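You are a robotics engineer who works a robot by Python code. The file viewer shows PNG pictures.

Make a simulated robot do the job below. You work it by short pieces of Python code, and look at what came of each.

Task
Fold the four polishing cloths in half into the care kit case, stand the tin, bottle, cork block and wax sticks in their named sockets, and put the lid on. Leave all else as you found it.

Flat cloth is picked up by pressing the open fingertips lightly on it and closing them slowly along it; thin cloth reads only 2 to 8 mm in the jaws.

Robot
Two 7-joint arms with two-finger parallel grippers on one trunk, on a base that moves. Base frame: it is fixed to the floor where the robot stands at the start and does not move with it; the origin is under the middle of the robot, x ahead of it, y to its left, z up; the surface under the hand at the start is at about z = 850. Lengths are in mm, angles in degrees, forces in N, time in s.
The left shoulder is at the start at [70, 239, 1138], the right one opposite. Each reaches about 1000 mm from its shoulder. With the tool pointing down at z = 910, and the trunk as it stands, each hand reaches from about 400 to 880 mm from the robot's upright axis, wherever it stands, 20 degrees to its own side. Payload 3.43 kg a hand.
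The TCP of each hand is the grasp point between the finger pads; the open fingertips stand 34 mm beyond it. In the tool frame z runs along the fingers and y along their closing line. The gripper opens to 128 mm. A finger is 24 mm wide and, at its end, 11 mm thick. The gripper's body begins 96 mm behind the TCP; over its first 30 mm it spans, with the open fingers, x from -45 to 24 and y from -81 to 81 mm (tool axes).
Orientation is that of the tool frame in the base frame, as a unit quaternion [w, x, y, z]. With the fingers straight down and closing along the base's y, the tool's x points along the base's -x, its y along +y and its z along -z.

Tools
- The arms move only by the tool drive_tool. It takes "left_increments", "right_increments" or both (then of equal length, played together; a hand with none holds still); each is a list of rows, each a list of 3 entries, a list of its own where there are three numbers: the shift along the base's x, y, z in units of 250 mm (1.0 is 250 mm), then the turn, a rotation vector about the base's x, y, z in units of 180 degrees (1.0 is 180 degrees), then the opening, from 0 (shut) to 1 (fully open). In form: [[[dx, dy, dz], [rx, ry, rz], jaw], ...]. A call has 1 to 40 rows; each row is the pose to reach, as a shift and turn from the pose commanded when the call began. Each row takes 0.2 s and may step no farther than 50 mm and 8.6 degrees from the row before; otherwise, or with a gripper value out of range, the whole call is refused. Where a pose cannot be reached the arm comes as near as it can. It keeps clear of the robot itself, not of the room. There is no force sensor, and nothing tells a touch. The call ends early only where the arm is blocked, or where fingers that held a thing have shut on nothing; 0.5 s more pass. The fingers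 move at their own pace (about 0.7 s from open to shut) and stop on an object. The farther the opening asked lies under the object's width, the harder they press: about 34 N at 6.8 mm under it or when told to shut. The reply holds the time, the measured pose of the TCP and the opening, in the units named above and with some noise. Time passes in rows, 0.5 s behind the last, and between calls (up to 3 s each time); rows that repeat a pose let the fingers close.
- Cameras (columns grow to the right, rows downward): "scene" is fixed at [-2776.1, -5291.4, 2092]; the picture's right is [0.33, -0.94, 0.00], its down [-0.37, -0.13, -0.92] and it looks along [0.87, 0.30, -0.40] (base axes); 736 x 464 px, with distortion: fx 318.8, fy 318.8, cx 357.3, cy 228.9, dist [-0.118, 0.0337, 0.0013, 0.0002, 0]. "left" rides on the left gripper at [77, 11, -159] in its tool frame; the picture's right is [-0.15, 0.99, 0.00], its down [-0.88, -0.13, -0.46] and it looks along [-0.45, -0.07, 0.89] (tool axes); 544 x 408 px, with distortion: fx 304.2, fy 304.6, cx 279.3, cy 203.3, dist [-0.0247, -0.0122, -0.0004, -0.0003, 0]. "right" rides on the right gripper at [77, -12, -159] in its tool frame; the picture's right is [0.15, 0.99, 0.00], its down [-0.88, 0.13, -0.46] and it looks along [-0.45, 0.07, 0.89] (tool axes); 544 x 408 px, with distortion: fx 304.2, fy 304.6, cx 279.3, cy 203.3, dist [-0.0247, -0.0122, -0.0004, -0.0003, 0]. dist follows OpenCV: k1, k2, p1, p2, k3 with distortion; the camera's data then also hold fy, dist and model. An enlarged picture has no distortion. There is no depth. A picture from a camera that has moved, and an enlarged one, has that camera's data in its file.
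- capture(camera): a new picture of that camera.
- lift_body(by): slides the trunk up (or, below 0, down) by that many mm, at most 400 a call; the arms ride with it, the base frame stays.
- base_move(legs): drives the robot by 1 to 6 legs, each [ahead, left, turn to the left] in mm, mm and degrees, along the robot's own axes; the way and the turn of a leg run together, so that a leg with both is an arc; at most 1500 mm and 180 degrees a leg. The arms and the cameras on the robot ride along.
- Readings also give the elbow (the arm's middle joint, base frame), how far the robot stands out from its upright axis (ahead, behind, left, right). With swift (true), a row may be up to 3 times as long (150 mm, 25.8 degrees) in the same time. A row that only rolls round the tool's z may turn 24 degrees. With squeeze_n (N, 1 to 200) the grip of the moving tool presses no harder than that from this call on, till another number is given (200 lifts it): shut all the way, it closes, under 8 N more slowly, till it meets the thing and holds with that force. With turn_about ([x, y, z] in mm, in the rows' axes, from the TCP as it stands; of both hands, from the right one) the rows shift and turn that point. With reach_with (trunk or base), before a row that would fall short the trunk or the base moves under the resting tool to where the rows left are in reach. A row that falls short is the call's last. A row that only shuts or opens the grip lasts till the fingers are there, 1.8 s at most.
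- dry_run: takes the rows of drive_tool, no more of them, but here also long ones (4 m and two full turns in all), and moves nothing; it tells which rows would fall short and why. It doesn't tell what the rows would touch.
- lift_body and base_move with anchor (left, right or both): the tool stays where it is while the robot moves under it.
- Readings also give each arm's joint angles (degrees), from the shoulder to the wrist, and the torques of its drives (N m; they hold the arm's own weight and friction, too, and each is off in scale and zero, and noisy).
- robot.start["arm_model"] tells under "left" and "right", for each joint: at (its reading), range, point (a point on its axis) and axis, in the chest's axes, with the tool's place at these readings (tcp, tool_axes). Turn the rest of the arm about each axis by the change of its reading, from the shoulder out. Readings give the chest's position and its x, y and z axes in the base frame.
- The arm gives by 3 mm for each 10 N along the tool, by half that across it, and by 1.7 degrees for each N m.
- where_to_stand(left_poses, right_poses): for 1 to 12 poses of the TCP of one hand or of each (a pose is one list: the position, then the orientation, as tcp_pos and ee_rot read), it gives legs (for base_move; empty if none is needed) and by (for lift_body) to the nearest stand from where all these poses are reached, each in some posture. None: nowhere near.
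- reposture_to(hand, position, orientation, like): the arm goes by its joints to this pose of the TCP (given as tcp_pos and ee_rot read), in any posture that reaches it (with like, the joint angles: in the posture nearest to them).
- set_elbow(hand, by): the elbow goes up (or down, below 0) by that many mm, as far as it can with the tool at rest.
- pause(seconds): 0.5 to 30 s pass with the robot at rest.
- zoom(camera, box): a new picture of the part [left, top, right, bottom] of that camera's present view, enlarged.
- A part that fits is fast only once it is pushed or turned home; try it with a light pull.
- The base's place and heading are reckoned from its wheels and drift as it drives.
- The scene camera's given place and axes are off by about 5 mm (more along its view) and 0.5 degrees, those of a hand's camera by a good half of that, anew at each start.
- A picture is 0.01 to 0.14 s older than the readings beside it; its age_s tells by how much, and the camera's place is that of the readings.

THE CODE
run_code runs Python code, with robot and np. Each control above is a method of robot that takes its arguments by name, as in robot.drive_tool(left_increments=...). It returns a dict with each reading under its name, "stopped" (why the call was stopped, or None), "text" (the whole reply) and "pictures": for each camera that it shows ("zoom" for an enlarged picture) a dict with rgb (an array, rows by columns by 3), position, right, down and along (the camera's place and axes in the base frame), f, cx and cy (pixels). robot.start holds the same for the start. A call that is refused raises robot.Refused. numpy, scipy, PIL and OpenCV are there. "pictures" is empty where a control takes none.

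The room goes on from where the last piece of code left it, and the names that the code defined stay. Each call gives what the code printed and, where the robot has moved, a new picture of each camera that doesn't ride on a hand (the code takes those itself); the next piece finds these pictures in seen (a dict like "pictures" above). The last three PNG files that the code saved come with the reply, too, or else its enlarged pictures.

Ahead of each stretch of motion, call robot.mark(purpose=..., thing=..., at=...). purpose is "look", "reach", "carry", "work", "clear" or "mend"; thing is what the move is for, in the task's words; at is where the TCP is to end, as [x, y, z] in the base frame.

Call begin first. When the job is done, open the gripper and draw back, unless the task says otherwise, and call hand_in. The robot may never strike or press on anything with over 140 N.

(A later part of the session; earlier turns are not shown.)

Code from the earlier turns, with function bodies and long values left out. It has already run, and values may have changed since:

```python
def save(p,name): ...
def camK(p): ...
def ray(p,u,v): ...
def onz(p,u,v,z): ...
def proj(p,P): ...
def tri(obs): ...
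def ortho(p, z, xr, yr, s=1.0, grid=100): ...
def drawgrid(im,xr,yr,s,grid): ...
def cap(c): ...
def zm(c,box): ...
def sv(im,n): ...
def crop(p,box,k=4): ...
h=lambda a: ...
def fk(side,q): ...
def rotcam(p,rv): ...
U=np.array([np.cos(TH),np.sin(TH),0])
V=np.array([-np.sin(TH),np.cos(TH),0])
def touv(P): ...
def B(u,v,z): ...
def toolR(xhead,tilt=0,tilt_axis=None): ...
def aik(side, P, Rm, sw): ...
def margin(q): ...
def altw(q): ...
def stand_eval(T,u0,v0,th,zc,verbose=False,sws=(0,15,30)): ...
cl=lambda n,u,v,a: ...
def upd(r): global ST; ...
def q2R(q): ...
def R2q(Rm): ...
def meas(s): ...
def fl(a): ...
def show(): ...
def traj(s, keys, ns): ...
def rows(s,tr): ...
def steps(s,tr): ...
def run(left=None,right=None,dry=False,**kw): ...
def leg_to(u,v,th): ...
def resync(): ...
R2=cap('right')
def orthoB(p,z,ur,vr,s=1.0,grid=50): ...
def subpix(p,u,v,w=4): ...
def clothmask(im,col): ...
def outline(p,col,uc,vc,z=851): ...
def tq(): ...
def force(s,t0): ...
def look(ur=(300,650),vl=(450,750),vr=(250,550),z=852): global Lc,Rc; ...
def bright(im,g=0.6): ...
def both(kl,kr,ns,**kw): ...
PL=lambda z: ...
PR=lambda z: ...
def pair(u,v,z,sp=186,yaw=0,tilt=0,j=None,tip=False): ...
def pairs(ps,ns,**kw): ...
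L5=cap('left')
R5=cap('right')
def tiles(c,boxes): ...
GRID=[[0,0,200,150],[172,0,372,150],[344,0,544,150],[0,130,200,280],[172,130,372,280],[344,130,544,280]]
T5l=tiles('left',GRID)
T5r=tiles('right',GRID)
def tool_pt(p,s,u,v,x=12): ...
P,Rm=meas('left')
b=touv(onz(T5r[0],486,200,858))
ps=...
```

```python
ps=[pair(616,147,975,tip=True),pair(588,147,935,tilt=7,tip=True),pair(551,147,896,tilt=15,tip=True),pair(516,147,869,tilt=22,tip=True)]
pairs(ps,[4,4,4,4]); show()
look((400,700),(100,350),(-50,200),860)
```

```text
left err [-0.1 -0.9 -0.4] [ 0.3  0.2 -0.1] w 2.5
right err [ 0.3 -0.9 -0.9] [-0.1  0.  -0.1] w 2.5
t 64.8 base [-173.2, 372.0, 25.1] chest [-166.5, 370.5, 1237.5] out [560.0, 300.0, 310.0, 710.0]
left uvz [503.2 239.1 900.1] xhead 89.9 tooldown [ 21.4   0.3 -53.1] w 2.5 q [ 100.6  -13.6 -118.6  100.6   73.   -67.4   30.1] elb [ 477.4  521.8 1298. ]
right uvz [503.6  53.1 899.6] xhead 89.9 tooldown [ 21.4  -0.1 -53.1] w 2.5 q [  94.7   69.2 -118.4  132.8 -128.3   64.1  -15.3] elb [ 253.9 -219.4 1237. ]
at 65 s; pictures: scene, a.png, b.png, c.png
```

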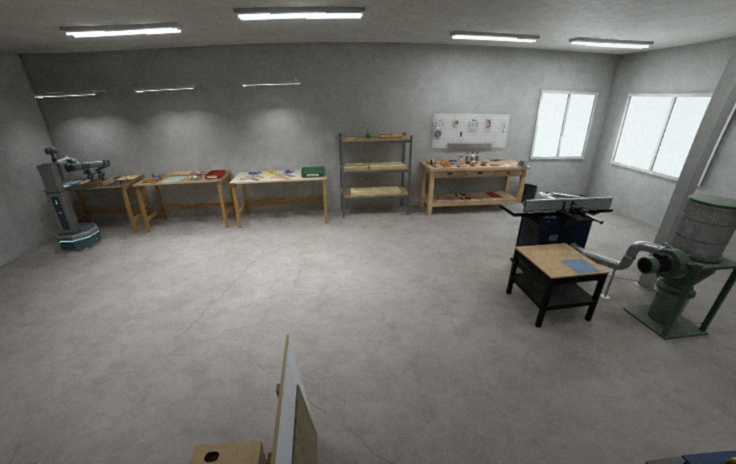

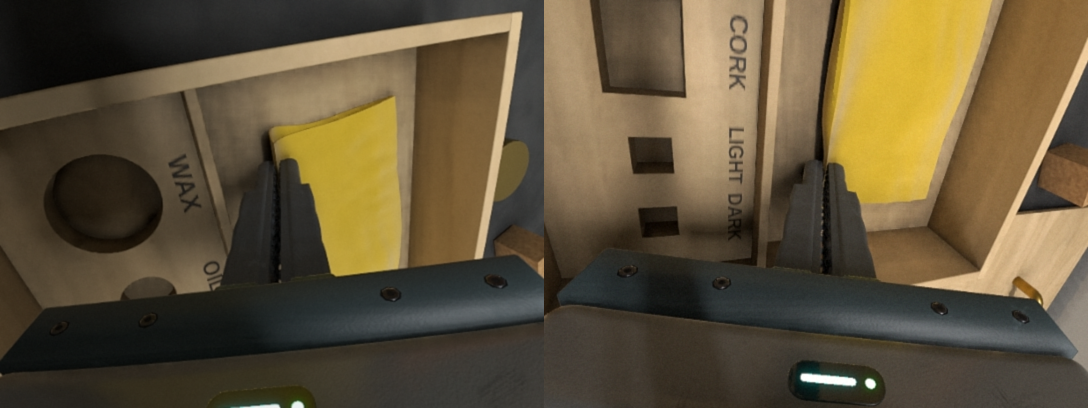

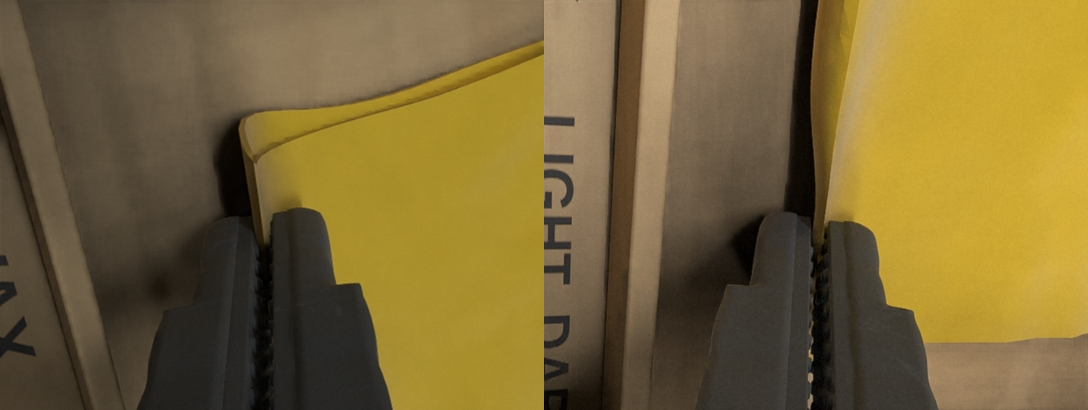

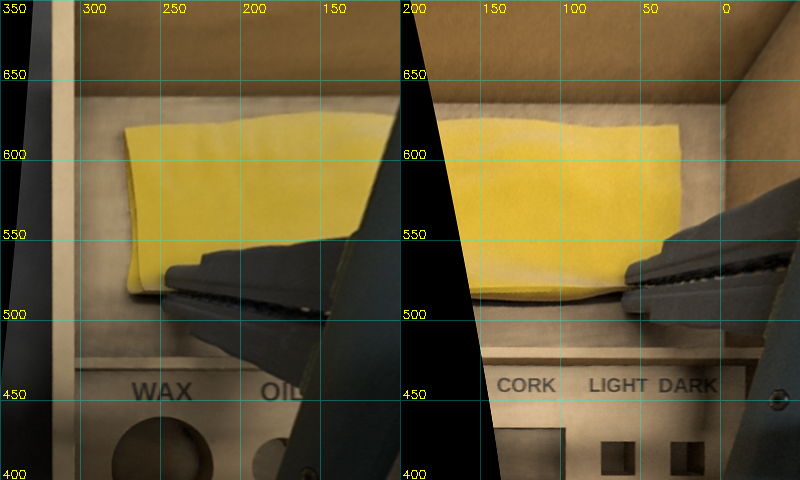

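```python
L6,R6=Lc,Rc; T6l=tiles('left',GRID); T6r=tiles('right',GRID)
robot.mark(purpose='clear',thing='yellow polishing cloth',at=fl(pair(540,170,1030)[0][0]))
ps=[pair(516,147,869,tilt=22,tip=True,j=16),pair(504,147,893,tilt=22,tip=True,j=18),pair(505,150,945,tilt=13,tip=True,j=30),pair(545,175,1040,j=60)]
pairs(ps,[2,3,3,4])
look((400,700),(50,350),(-50,250),860); L7,R7=Lc,Rc
sv(np.hstack([zm('left',[190,40,430,220])['rgb'],zm('right',[190,0,430,180])['rgb']]),'b.png')
```

```text
left err [ 0.3 -1.2  0. ] [ 0.  -0.  -0.2] w 60.1
right err [ 0.2 -1.  -0.6] [ 0.3 -0.  -0.1] w 60.1
at 68 s; pictures: scene, a.png, c.png, b.png
```

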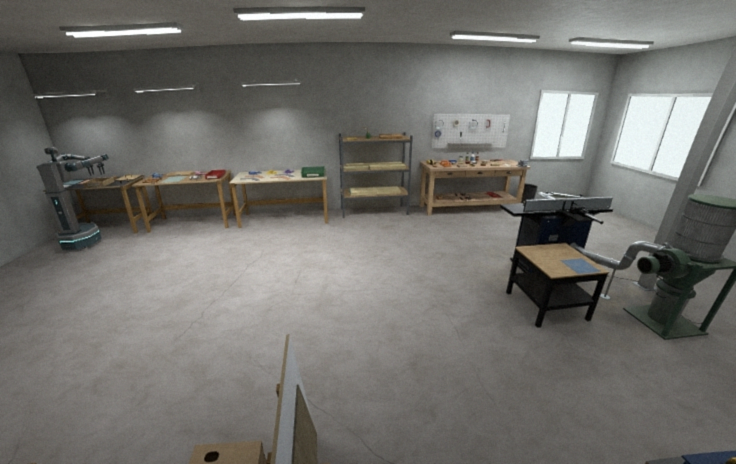

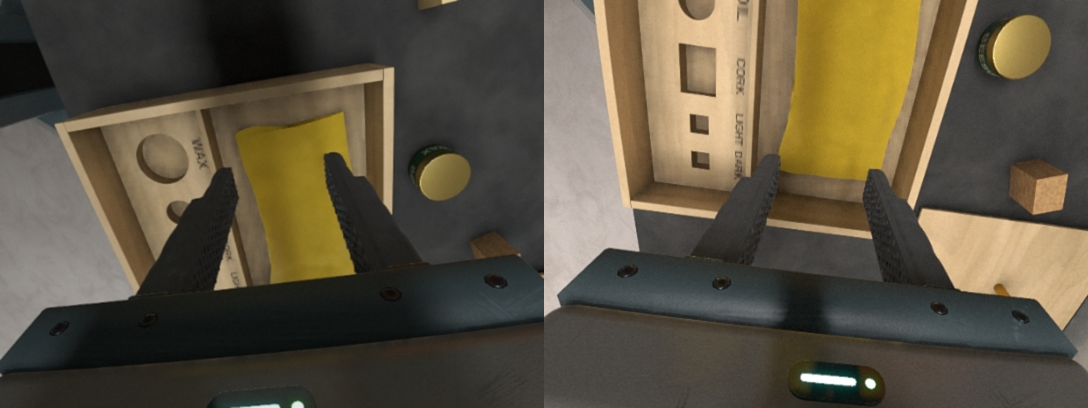

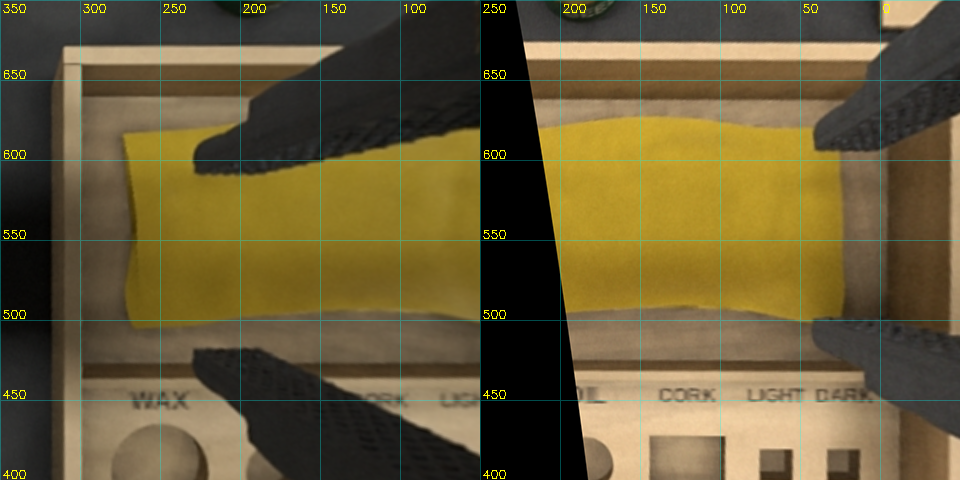

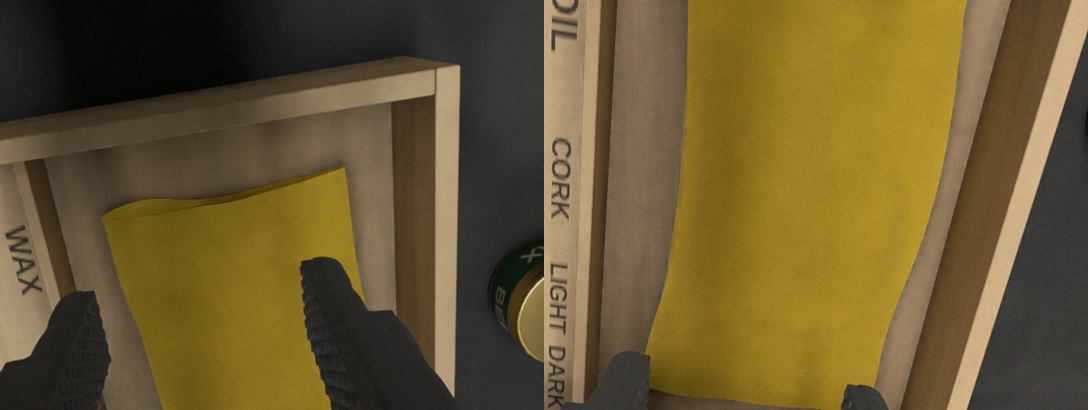

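```python
T7l=tiles('left',GRID); T7r=tiles('right',GRID)
robot.mark(purpose='reach',thing='orange polishing cloth',at=fl(pair(757,512,884,190,-3)[0][0]))
ps=[pair(680,400,1030,190,-2,j=60),pair(757,512,950,190,-3,j=60)]
pairs(ps,[7,5],dry=True); pairs(ps,[7,5]); show()
look((590,940),(450,750),(280,580)); L8,R8=Lc,Rc
outline(L8,'orange',757,512,855); print(); outline(R8,'orange',757,512,848)
```

```text
{'left': (12, (np.float64(45.1), np.float64(0.3))), 'right': (12, (np.float64(43.9), np.float64(0.3)))}
every row is in reach
left err [ 0.4  0.1 -0.3] [ 0.1 -0.1  0.1] w 60.1
right err [ 0.8 -0.9 -0.4] [-0.  -0.3  0.1] w 60.1
t 72.1 base [-173.2, 372.0, 25.1] chest [-166.1, 375.0, 1238.8] out [830.0, 300.0, 460.0, 310.0]
left uvz [762.4 607.  949.7] xhead 87.1 tooldown [  0.1   0.1 -57.3] w 60.1 q [  93.9   22.6 -107.5   63.2  100.2  -77.3  -54.2] elb [ 477.8  786.6 1257. ]
right uvz [752.9 416.2 949.6] xhead 87.1 tooldown [  0.2  -0.1 -57.3] w 60.1 q [  92.6    1.9 -106.6   51.7  -78.    78.5  -38.5] elb [ 501.6  189.1 1249. ]
v 632 u 637.5 788.5 mid 713.0 len 151.0
v 607 u 640.5 888.0 mid 764.25 len 247.5
v 562 u 639.5 887.5 mid 763.5 len 248.0
v 512 u 685.0 891.0 mid 788.0 len 206.0
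v 462 u 741.0 815.0 mid 778.0 len 74.0
u 647 v 549.5 644.5 mid 597.0 len 95.0
u 757 v 461.5 636.5 mid 549.0 len 175.0
u 867 v 498.5 629.0 mid 563.75 len 130.5

v 512 u 635.5 891.0 mid 763.25 len 255.5
v 462 u 633.5 884.0 mid 758.75 len 250.5
v 417 u 627.5 877.0 mid 752.25 len 249.5
v 392 u 657.5 875.5 mid 766.5 len 218.0
u 647 v 393.0 517.5 mid 455.25 len 124.5
u 757 v 378.5 527.0 mid 452.75 len 148.5
u 867 v 377.0 539.0 mid 458.0 len 162.0
at 72 s; pictures: scene, a.png, b.png, c.png
```

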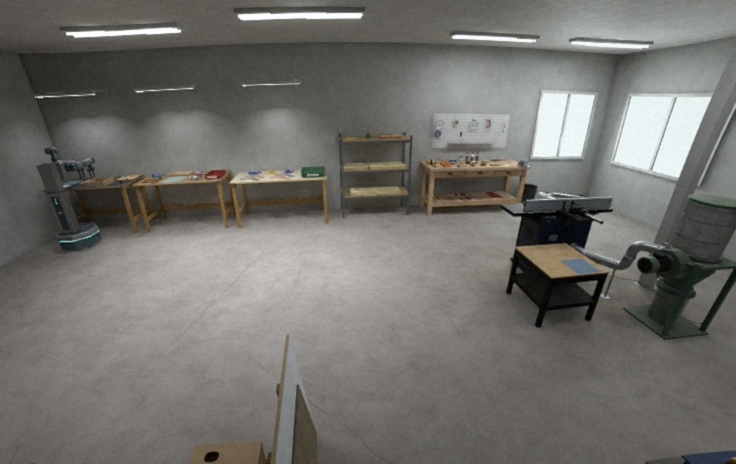

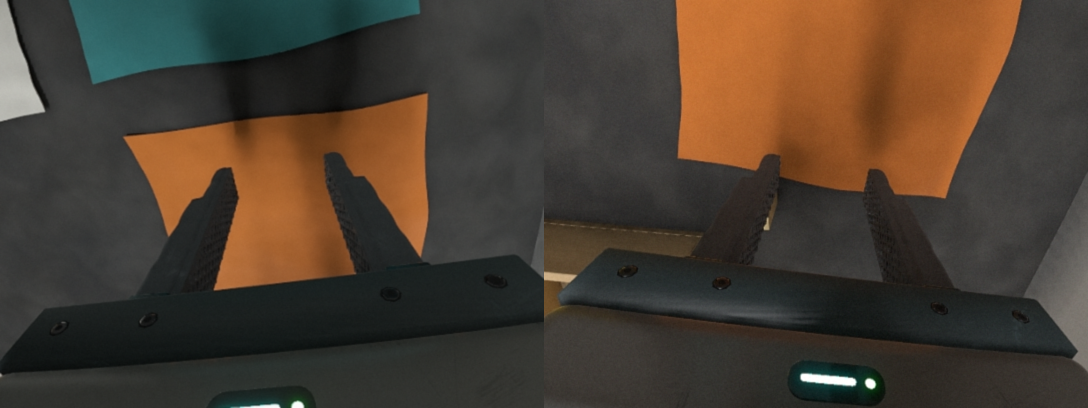

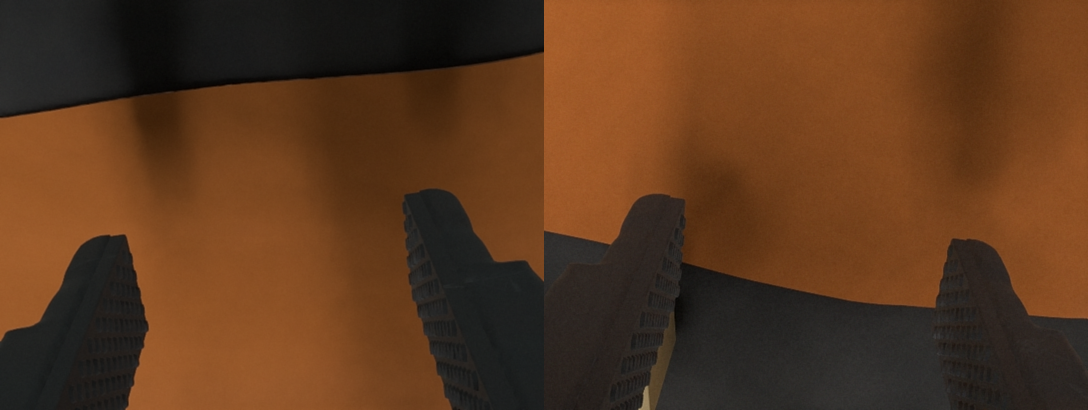

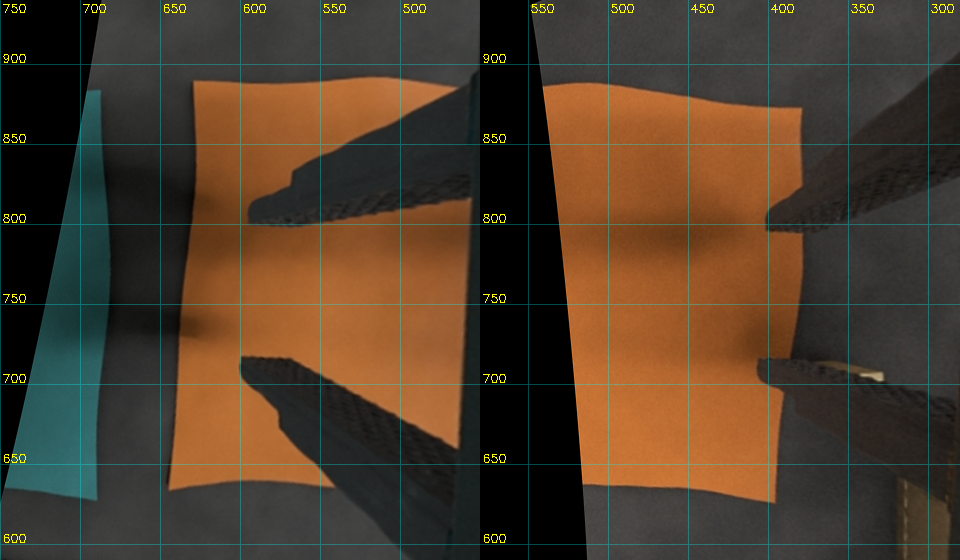

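```python
def pinch(u,v,yaw,name,op=60,zc=884,n=4):
    robot.mark(purpose='reach',thing=name,at=fl(pair(u,v,zc,190,yaw)[0][0]))
    pairs([pair(u,v,zc+14,190,yaw,j=op),pair(u,v,zc,190,yaw,j=op),pair(u,v,zc,190,yaw,j=op)],[n,2,1])
    robot.mark(purpose='work',thing=name,at=fl(pair(u,v,zc,190,yaw)[0][0]))
    k=[(None,None,12),(None,None,0),(None,None,0)]
    both(k,k,[int((op-12)/3.3),3,1])
pinch(757.8,509.5,-3.4,'orange polishing cloth')
look((590,940),(450,750),(280,580))
```

```text
left err [ 0.8 -0.4  1.8] [ 0.2 -0.1 -0.1] w 60.1
right err [ 0.6 -0.6  1.8] [-0.  -0.3 -0.1] w 60.0
left err [ 0.4 -0.8  1.8] [ 0.1 -0.2  0.1] w 2.5
right err [ 0.4 -0.4  1.7] [-0.3  0.  -0.1] w 2.5
at 79 s; pictures: scene, a.png, b.png, c.png
```

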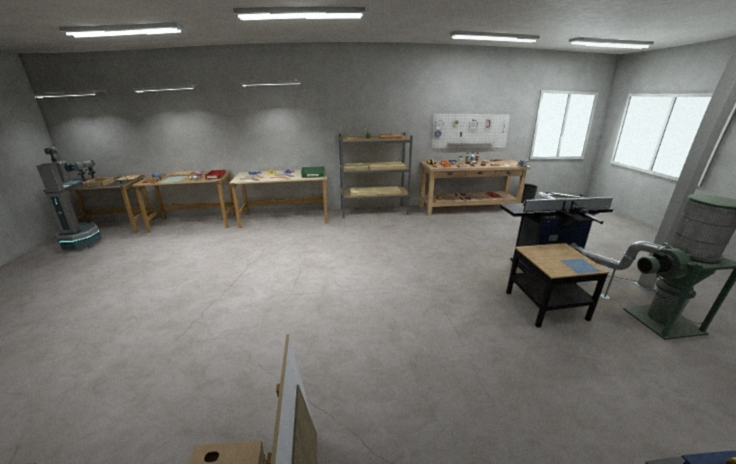

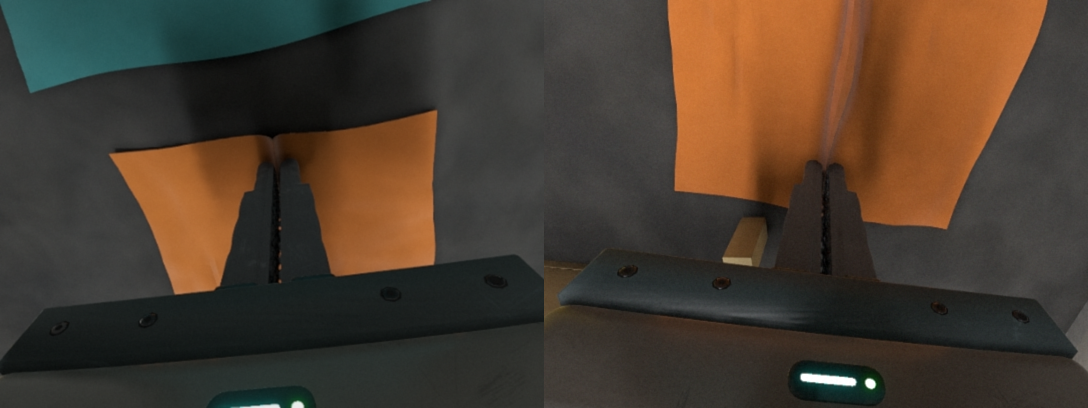

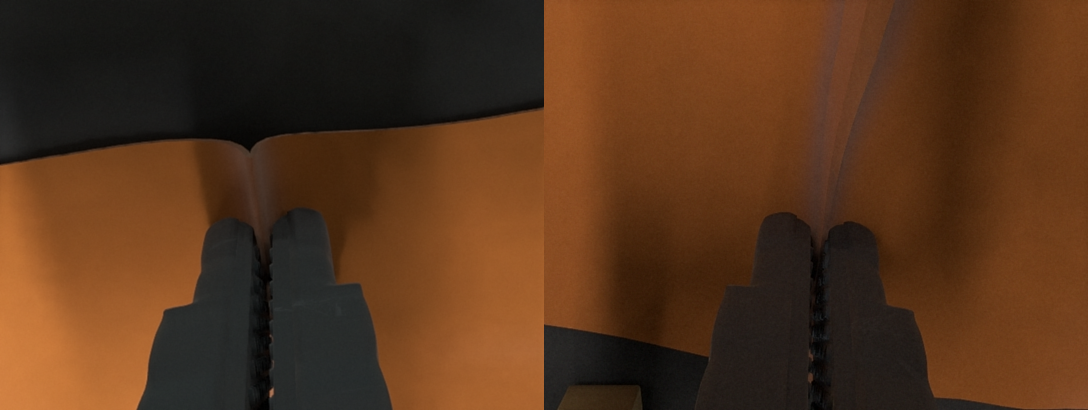

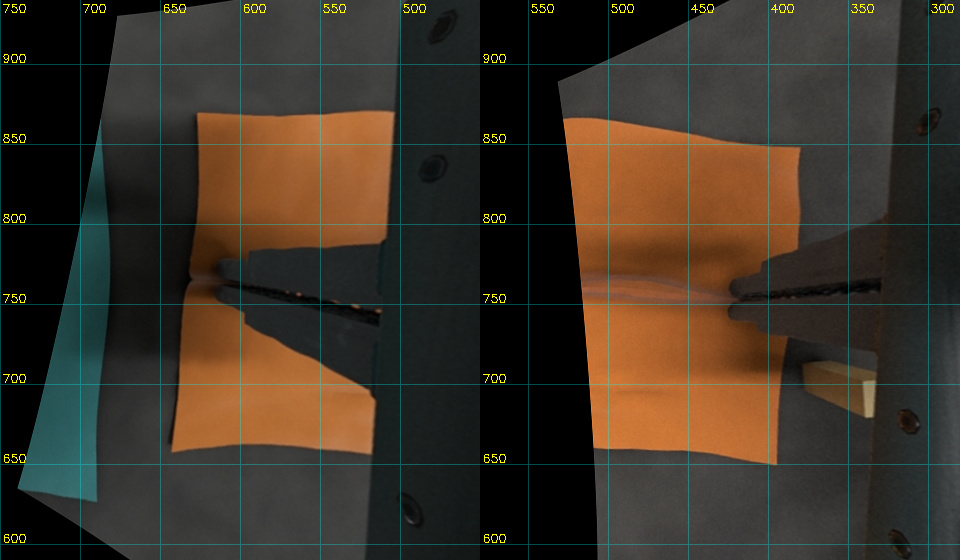

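```python
Z9r=zm('right',[150,195,270,285])
robot.mark(purpose='carry',thing='orange polishing cloth',at=fl(pair(612,147,1075)[0][0]))
ps=[pair(758,513,950,190,-3.4),pair(755,510,1050,190,-3),pair(705,390,1095,190,-2),pair(612,147,1080,190)]
pairs(ps,[4,4,4,8],dry=True); pairs(ps,[4,4,4,8])
L10=cap('left');R10=cap('right'); sv(np.hstack([L10['rgb'],R10['rgb']]),'a.png')
sv(zm('scene',[65,155,125,195])['rgb'],'b.png')
```

```text
{'left': (20, (np.float64(43.5), np.float64(0.3))), 'right': (20, (np.float64(43.2), np.float64(0.3)))}
every row is in reach
left err [ 0.2 -2.1 -0.1] [ 0.3 -0.  -0. ] w 2.5
right err [ 0.3 -1.9  0. ] [ 0.1 -0.1 -0. ] w 2.5
at 85 s; pictures: scene, a.png, b.png
```

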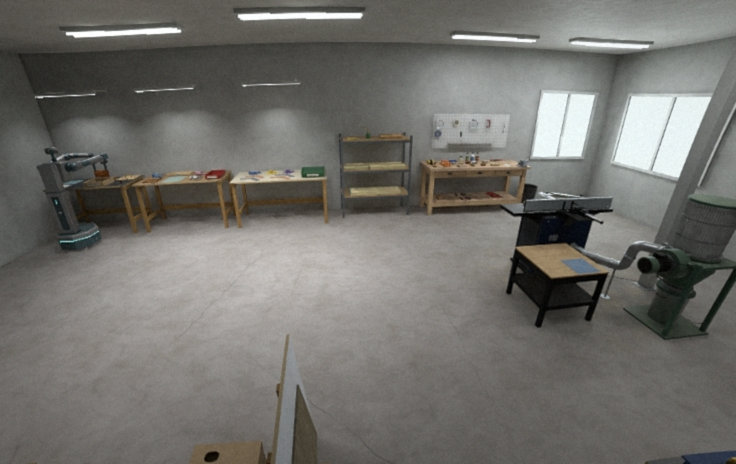

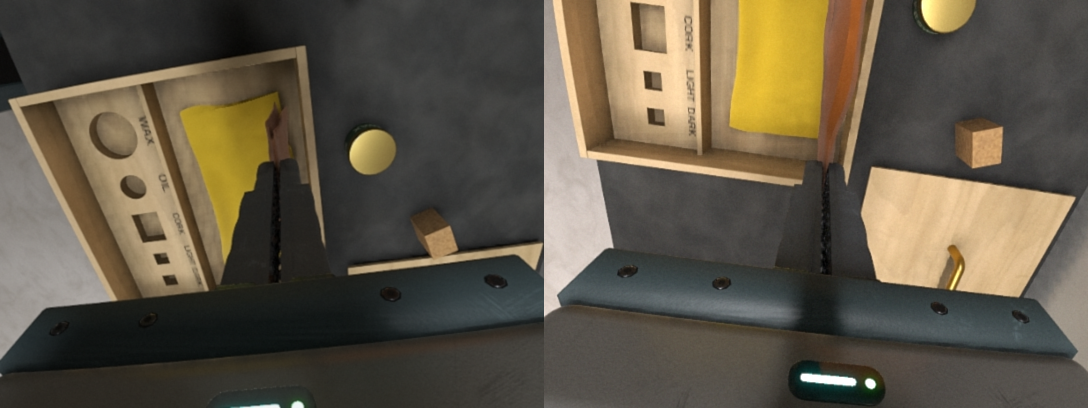

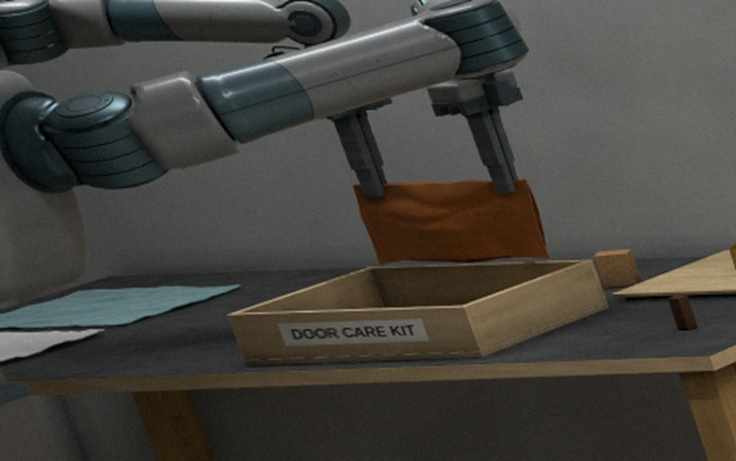

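```python
def lay(name,dz,du=0,vc=147,yaw=0):
    robot.mark(purpose='work',thing=name,at=fl(pair(516+du,vc,869+dz,190,yaw,22,tip=True)[0][0]))
    ps=[pair(616+du,vc,975+dz,190,yaw,tip=True),pair(588+du,vc,935+dz,190,yaw,7,tip=True),pair(551+du,vc,896+dz,190,yaw,15,tip=True),pair(516+du,vc,869+dz,190,yaw,22,tip=True)]
    pairs(ps,[4,4,4,4])
lay('orange polishing cloth',6,vc=148)
look((400,700),(100,350),(-50,200),864)
```

```text
left err [ 0.1 -1.  -0.3] [-0.  -0.1 -0.1] w 2.5
right err [-0.3 -0.9  0.3] [-0.1  0.  -0.1] w 2.5
at 89 s; pictures: scene, a.png, b.png, c.png
```

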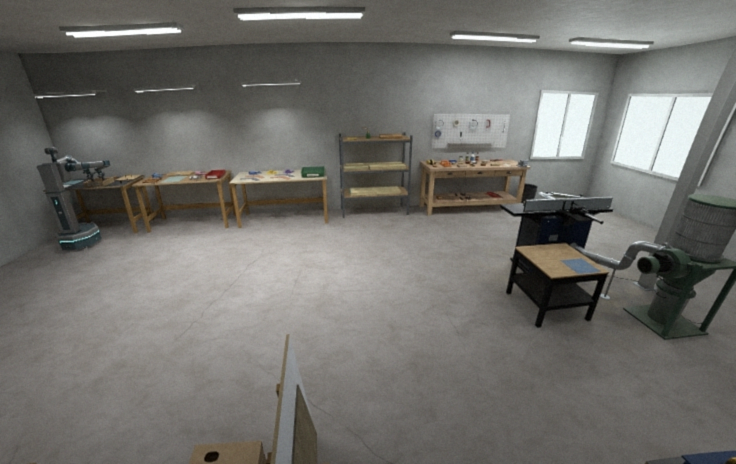

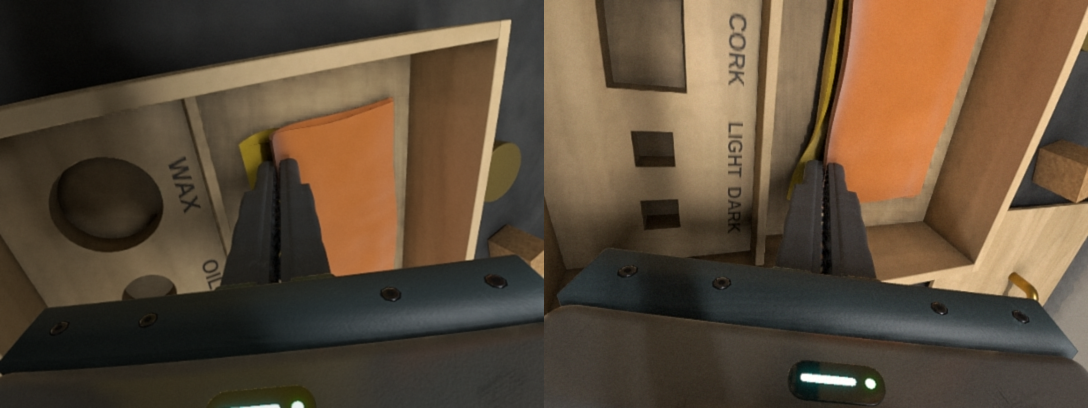

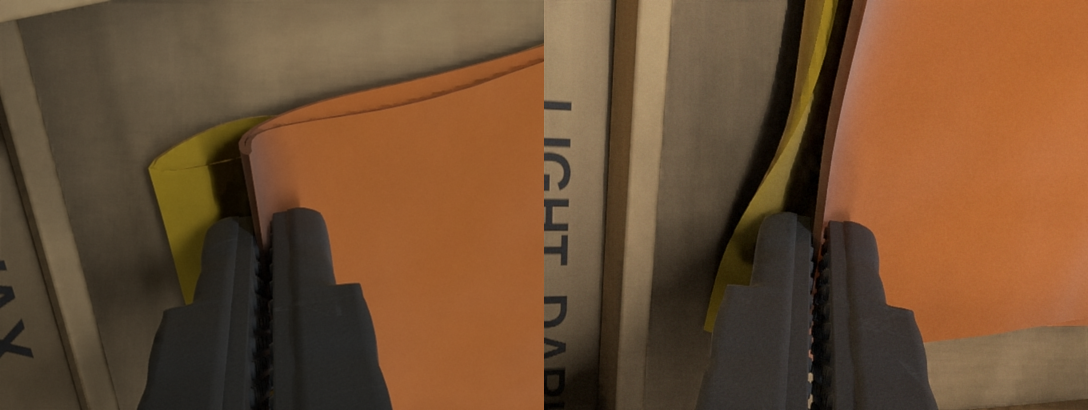

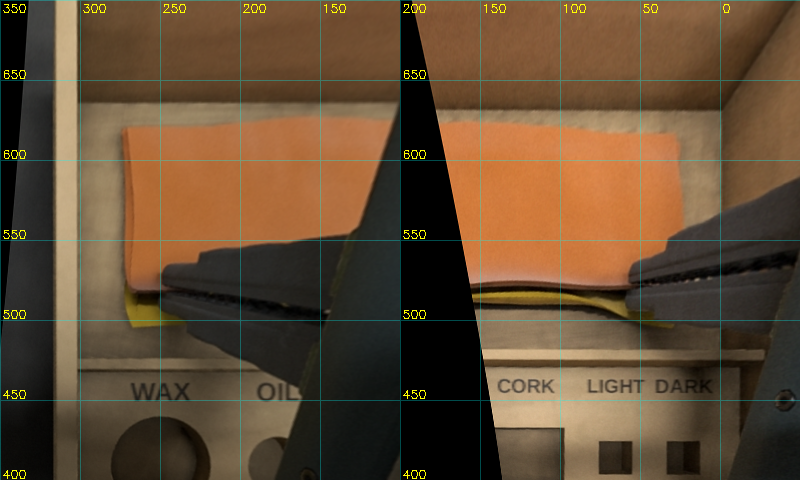

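```python
def release(name,dz,end,du=0,vc=147,yaw=0):
    robot.mark(purpose='clear',thing=name,at=fl(end[0][0]))
    ps=[pair(516+du,vc,869+dz,190,yaw,22,tip=True,j=16),pair(504+du,vc,893+dz,190,yaw,22,tip=True,j=18),pair(505+du,vc+3,945+dz,190,yaw,13,tip=True,j=30),end]
    pairs(ps,[2,3,3,4])
release('orange polishing cloth',6,pair(540,185,1045,190,j=60),vc=148)
look((400,700),(50,350),(-50,250),864); L11,R11=Lc,Rc
sv(np.hstack([zm('left',[190,40,430,220])['rgb'],zm('right',[190,0,430,180])['rgb']]),'b.png')
sets={'white':cl('white',468,815,-4),'blue':cl('blue',762,812,-2)}
for k,T in sets.items():
    res=[]
    for u0 in (-150,-100,-50,0,50,100,130):
      for v0 in (300,350,400,450,500,550):
        for th in (10,20,30,40):
            res.append((round(float(stand_eval(T,u0,v0,th,1238,sws=(10,20,30))),1),u0,v0,th,1238))
    res.sort(reverse=True); print(k,res[:25])
```

```text
left err [ 0.7 -1.1  0.9] [ 0.   0.3 -0.2] w 60.4
right err [-0.5 -1.8  0.1] [ 0.1  0.2 -0.2] w 60.1
white [(28.6, -50, 350, 40, 1238), (27.3, 0, 350, 40, 1238), (26.5, 0, 300, 40, 1238), (26.3, 50, 300, 40, 1238), (26.3, -50, 400, 40, 1238), (25.8, -150, 450, 30, 1238), (25.6, -100, 350, 30, 1238), (25.1, -50, 350, 30, 1238), (24.8, -100, 400, 30, 1238), (24.5, 100, 300, 40, 1238), (22.3, 130, 300, 40, 1238), (21.9, -100, 450, 40, 1238), (20.7, 50, 350, 40, 1238), (18.4, -100, 400, 40, 1238), (17.9, 0, 350, 30, 1238), (17.8, -50, 300, 40, 1238), (17.7, -50, 300, 30, 1238), (17.4, -100, 300, 30, 1238), (17.4, -150, 400, 20, 1238), (16.8, 0, 300, 30, 1238), (16.5, -150, 400, 30, 1238), (15.4, 0, 400, 40, 1238), (15.3, -100, 500, 40, 1238), (15.0, 50, 300, 30, 1238), (14.8, -150, 500, 30, 1238)]
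blue [(23.9, 100, 450, 20, 1238), (20.9, 130, 450, 30, 1238), (19.1, 130, 500, 30, 1238), (17.1, 130, 400, 20, 1238), (17.1, 100, 550, 30, 1238), (15.7, 130, 450, 20, 1238), (14.7, 100, 400, 20, 1238), (12.9, 50, 550, 20, 1238), (12.6, 100, 500, 20, 1238), (10.2, 100, 500, 30, 1238), (9.8, 130, 400, 30, 1238), (9.6, 50, 500, 10, 1238), (7.3, 130, 550, 30, 1238), (6.4, 100, 450, 10, 1238), (5.8, 130, 350, 20, 1238), (4.7, 50, 500, 20, 1238), (4.6, 130, 550, 40, 1238), (4.3, 130, 450, 10, 1238), (3.7, 50, 550, 10, 1238), (3.3, 130, 500, 20, 1238), (1.3, 100, 550, 20, 1238), (-0.1, 100, 500, 10, 1238), (-2.3, 130, 400, 10, 1238), (-7.4, 130, 500, 10, 1238), (-7.6, 130, 550, 20, 1238)]
at 93 s; pictures: scene, a.png, c.png, b.png
```

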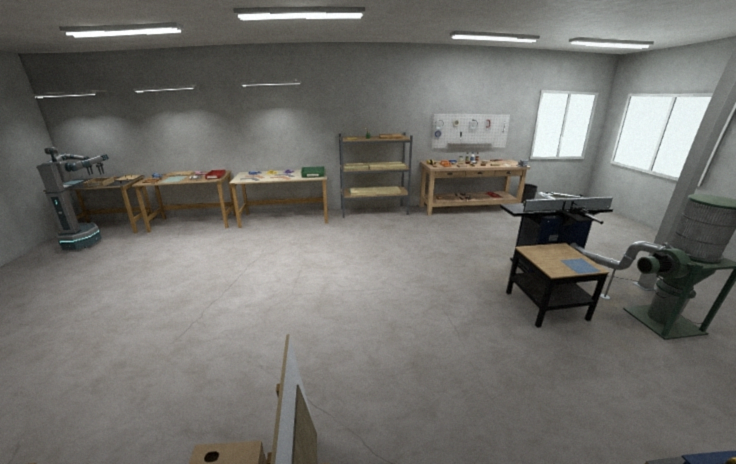

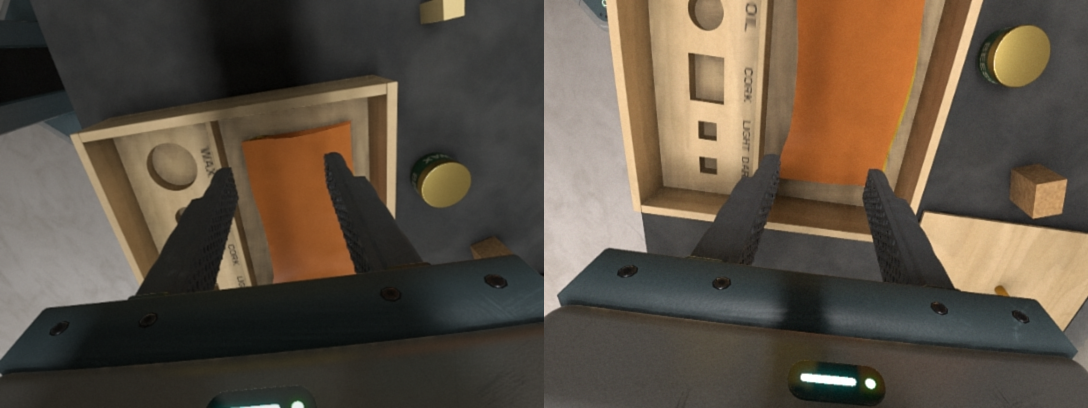

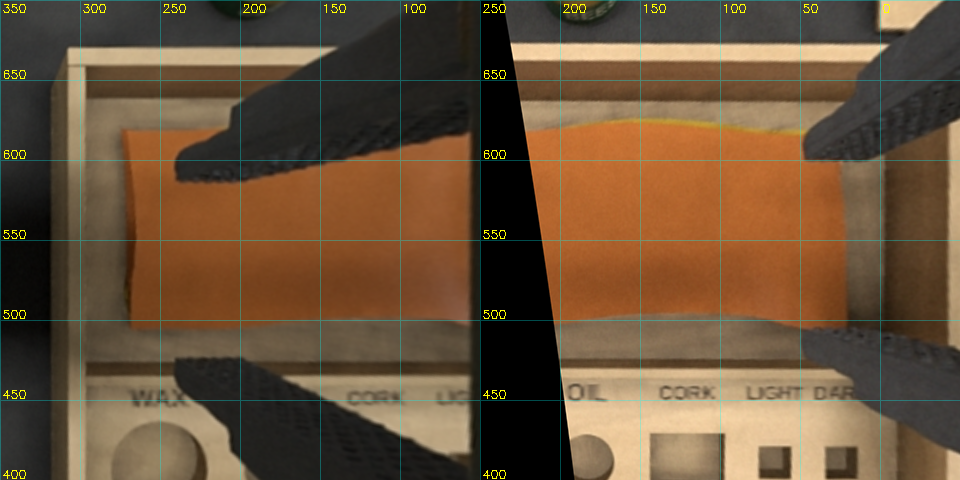

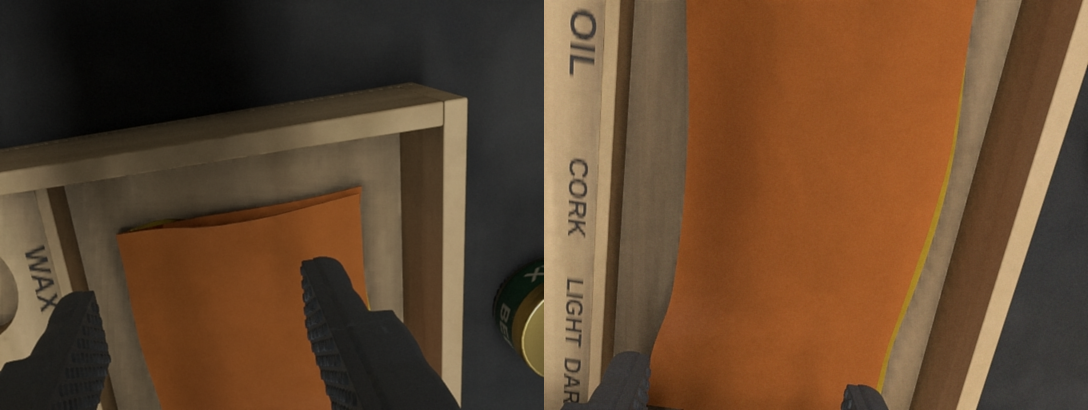

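```python
stand_eval(sets['white'],-50,365,35,1238,verbose=True,sws=(10,20,30))
robot.mark(purpose='reach',thing='white polishing cloth',at=fl(pair(468,815,884,190,-4)[0][0]))
r=upd(robot.base_move(legs=[leg_to(-50,365,35)])); show(); resync()
ps=[pair(495,655,1030,190,15,j=60),pair(468,812,960,190,-4,j=60)]
pairs(ps,[6,6],dry=True)
```

```text
white left 884 31 20 [  90.    17.3 -112.2   61.3  101.1  -70.7  -87. ] [ 153.6  918.5 1225.8]
white right 884 34 20 [  92.6   10.8 -113.1   83.7   95.3  -67.8   20.3] [ 519.2  411.1 1244.3]
white left 1080 31 20 [ 105.8   18.4 -110.    63.3  110.1  -84.   -87.9] [ 137.4  916.4 1340.7]
white right 1080 35 20 [ 108.3   12.8 -106.    85.3  109.   -80.3   17.4] [ 510.1  388.9 1362.8]
t 94.7 base [-201.3, 307.1, 60.1] chest [-193.7, 311.0, 1238.2] out [600.0, 300.0, 300.0, 660.0]
left uvz [ 467.3  563.5 1045.1] xhead 124.6 tooldown [ -0.2   0.1 -57.3] w 60.4 q [ 105.2   -1.2 -102.1   89.1  105.6  -78.3   -3.4] elb [ 233.1  804.1 1344. ]
right uvz [ 575.8  406.7 1044.6] xhead 124.7 tooldown [ -0.1   0.1 -57.3] w 60.1 q [ 110.    56.8 -109.1  115.3  -81.4   83.4  -33.4] elb [ 545.3   70.3 1317. ]
{'left': (12, (np.float64(36.1), np.float64(3.9))), 'right': (12, (np.float64(36.6), np.float64(3.9)))}
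every row is in reach
at 95 s; pictures: scene
```

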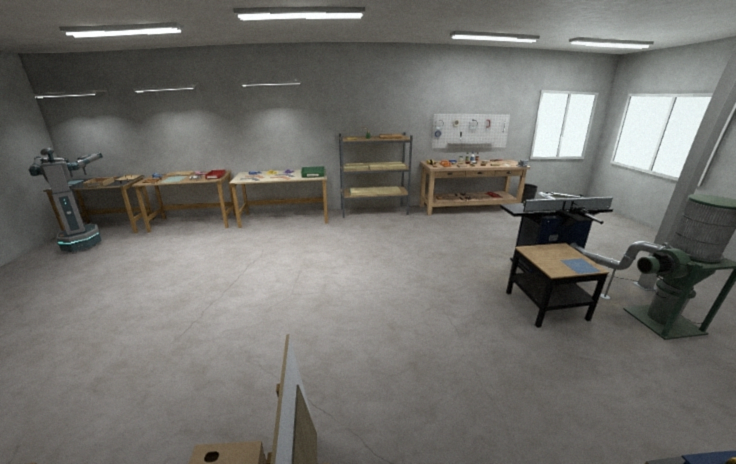

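```python
pairs(ps,[6,6]); show()
look((290,640),(750,1100),(580,880)); L12,R12=Lc,Rc
outline(L12,'white',468,812,855); print(); outline(R12,'white',468,812,848)
```

```text
left err [-1.1  1.6 -0.3] [-0.4 -0.2 -0. ] w 60.4
right err [-0.8  1.3  0.4] [-0.1  0.1 -0.2] w 60.1
t 97.7 base [-201.3, 307.1, 60.1] chest [-196.2, 313.8, 1237.5] out [820.0, 300.0, 450.0, 380.0]
left uvz [473.6 908.4 959.7] xhead 86.0 tooldown [  0.   -0.5 -57.3] w 60.4 q [  93.8   20.9 -104.3   67.8   98.6  -79.   -83.4] elb [ 136.2  936.7 1257. ]
right uvz [460.6 718.6 960.4] xhead 85.8 tooldown [ -0.1  -0.1 -57.3] w 60.1 q [  98.6   12.7 -108.8   88.6  -81.    73.4   22.4] elb [ 527.1  396.9 1291. ]
v 932 u 342.5 593.5 mid 468.0 len 251.0
v 907 u 345.0 593.0 mid 469.0 len 248.0
v 862 u 343.5 593.0 mid 468.25 len 249.5
v 812 u 453.5 594.0 mid 523.75 len 140.5
v 762 u 509.5 523.5 mid 516.5 len 14.0
u 358 v 854.5 948.0 mid 901.25 len 93.5
u 468 v 800.5 939.0 mid 869.75 len 138.5
u 578 v 793.5 932.5 mid 863.0 len 139.0

v 812 u 339.0 594.0 mid 466.5 len 255.0
v 762 u 337.0 588.0 mid 462.5 len 251.0
v 717 u 328.5 580.5 mid 454.5 len 252.0
v 692 u 390.5 580.5 mid 485.5 len 190.0
u 358 v 696.5 823.5 mid 760.0 len 127.0
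u 468 v 709.0 830.0 mid 769.5 len 121.0
u 578 v 678.5 840.0 mid 759.25 len 161.5
at 98 s; pictures: scene, a.png, b.png, c.png
```

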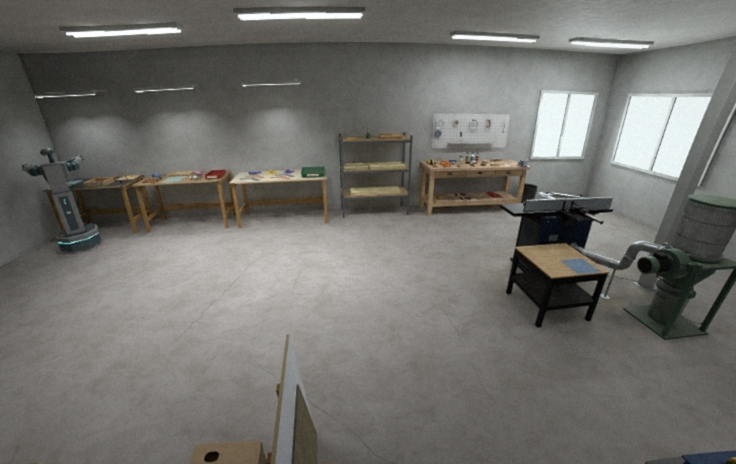

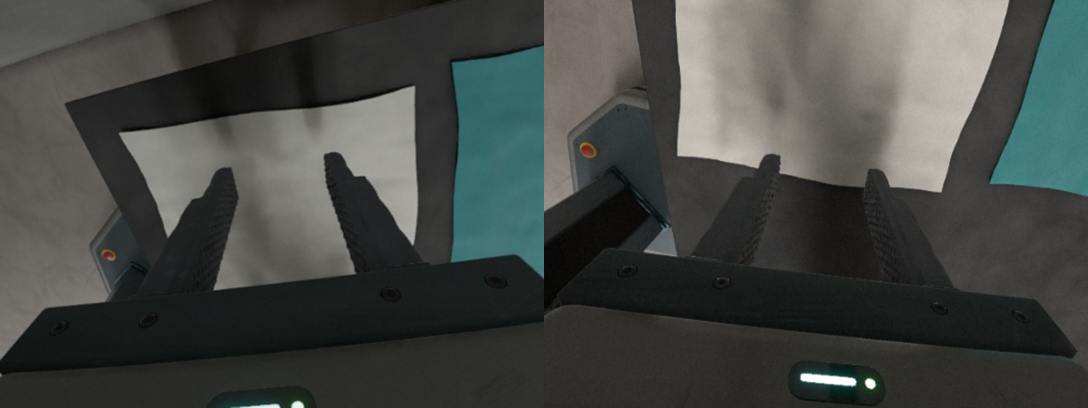

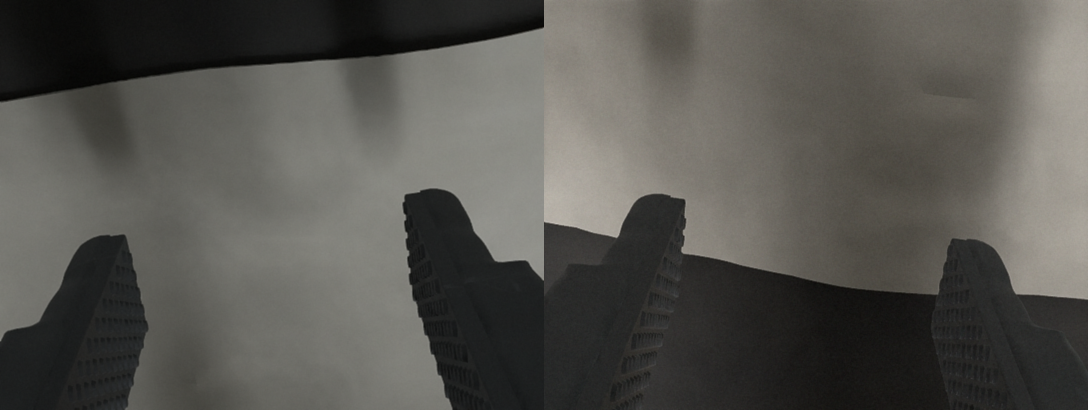

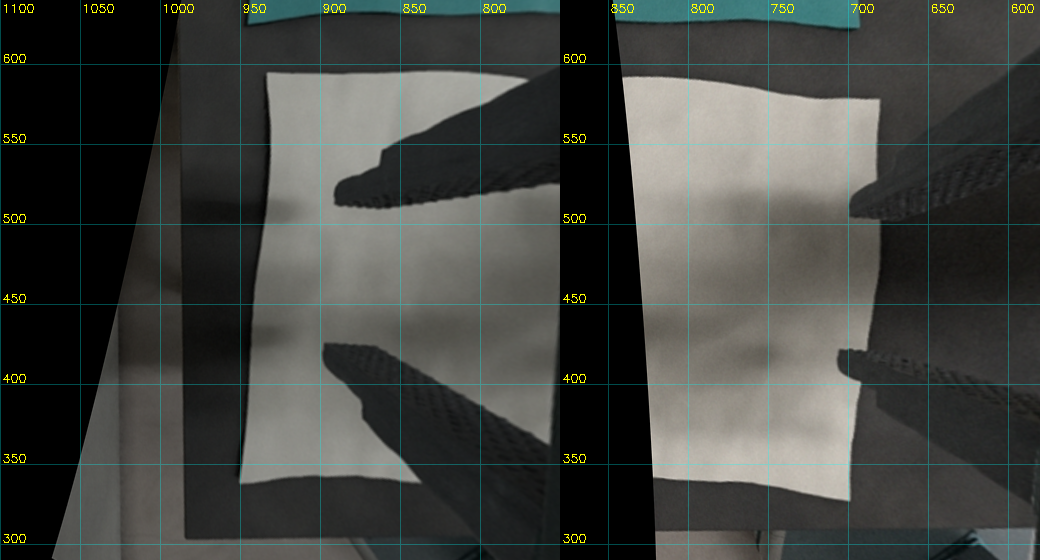

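```python
print('wall',touv(onz(L12,0,68,0)),touv(onz(L12,150,18,0)))
pinch(461.8,811,-4.1,'white polishing cloth')
look((290,640),(750,1050),(580,880)); show()
```

```text
wall [-462.4 1144.3    0. ] [ 111.7 1154.3    0. ]
left err [-0.8  1.8  1.9] [-0.1 -0.1  0.1] w 60.4
right err [-1.2  1.5  1.8] [-0.1  0.1  0. ] w 60.1
left err [-0.9  1.1  2. ] [-0.4 -0.2  0.1] w 2.5
right err [-1.3  1.5  1.8] [-0.4 -0.3 -0.1] w 2.5
t 104.2 base [-201.3, 307.1, 60.1] chest [-196.6, 312.8, 1237.5] out [820.0, 300.0, 440.0, 370.0]
left uvz [467.6 906.9 886. ] xhead 86.0 tooldown [  0.   -0.5 -57.3] w 2.5 q [  88.1   20.4 -106.    66.6   95.4  -73.7  -83.4] elb [ 139.4  934.1 1215. ]
right uvz [453.7 717.7 885.8] xhead 85.8 tooldown [  0.1  -0.5 -57.3] w 2.5 q [  92.5   11.1 -111.9   86.9  -86.5   69.2   24. ] elb [ 525.   408.9 1244. ]
at 104 s; pictures: scene, a.png, b.png, c.png
```

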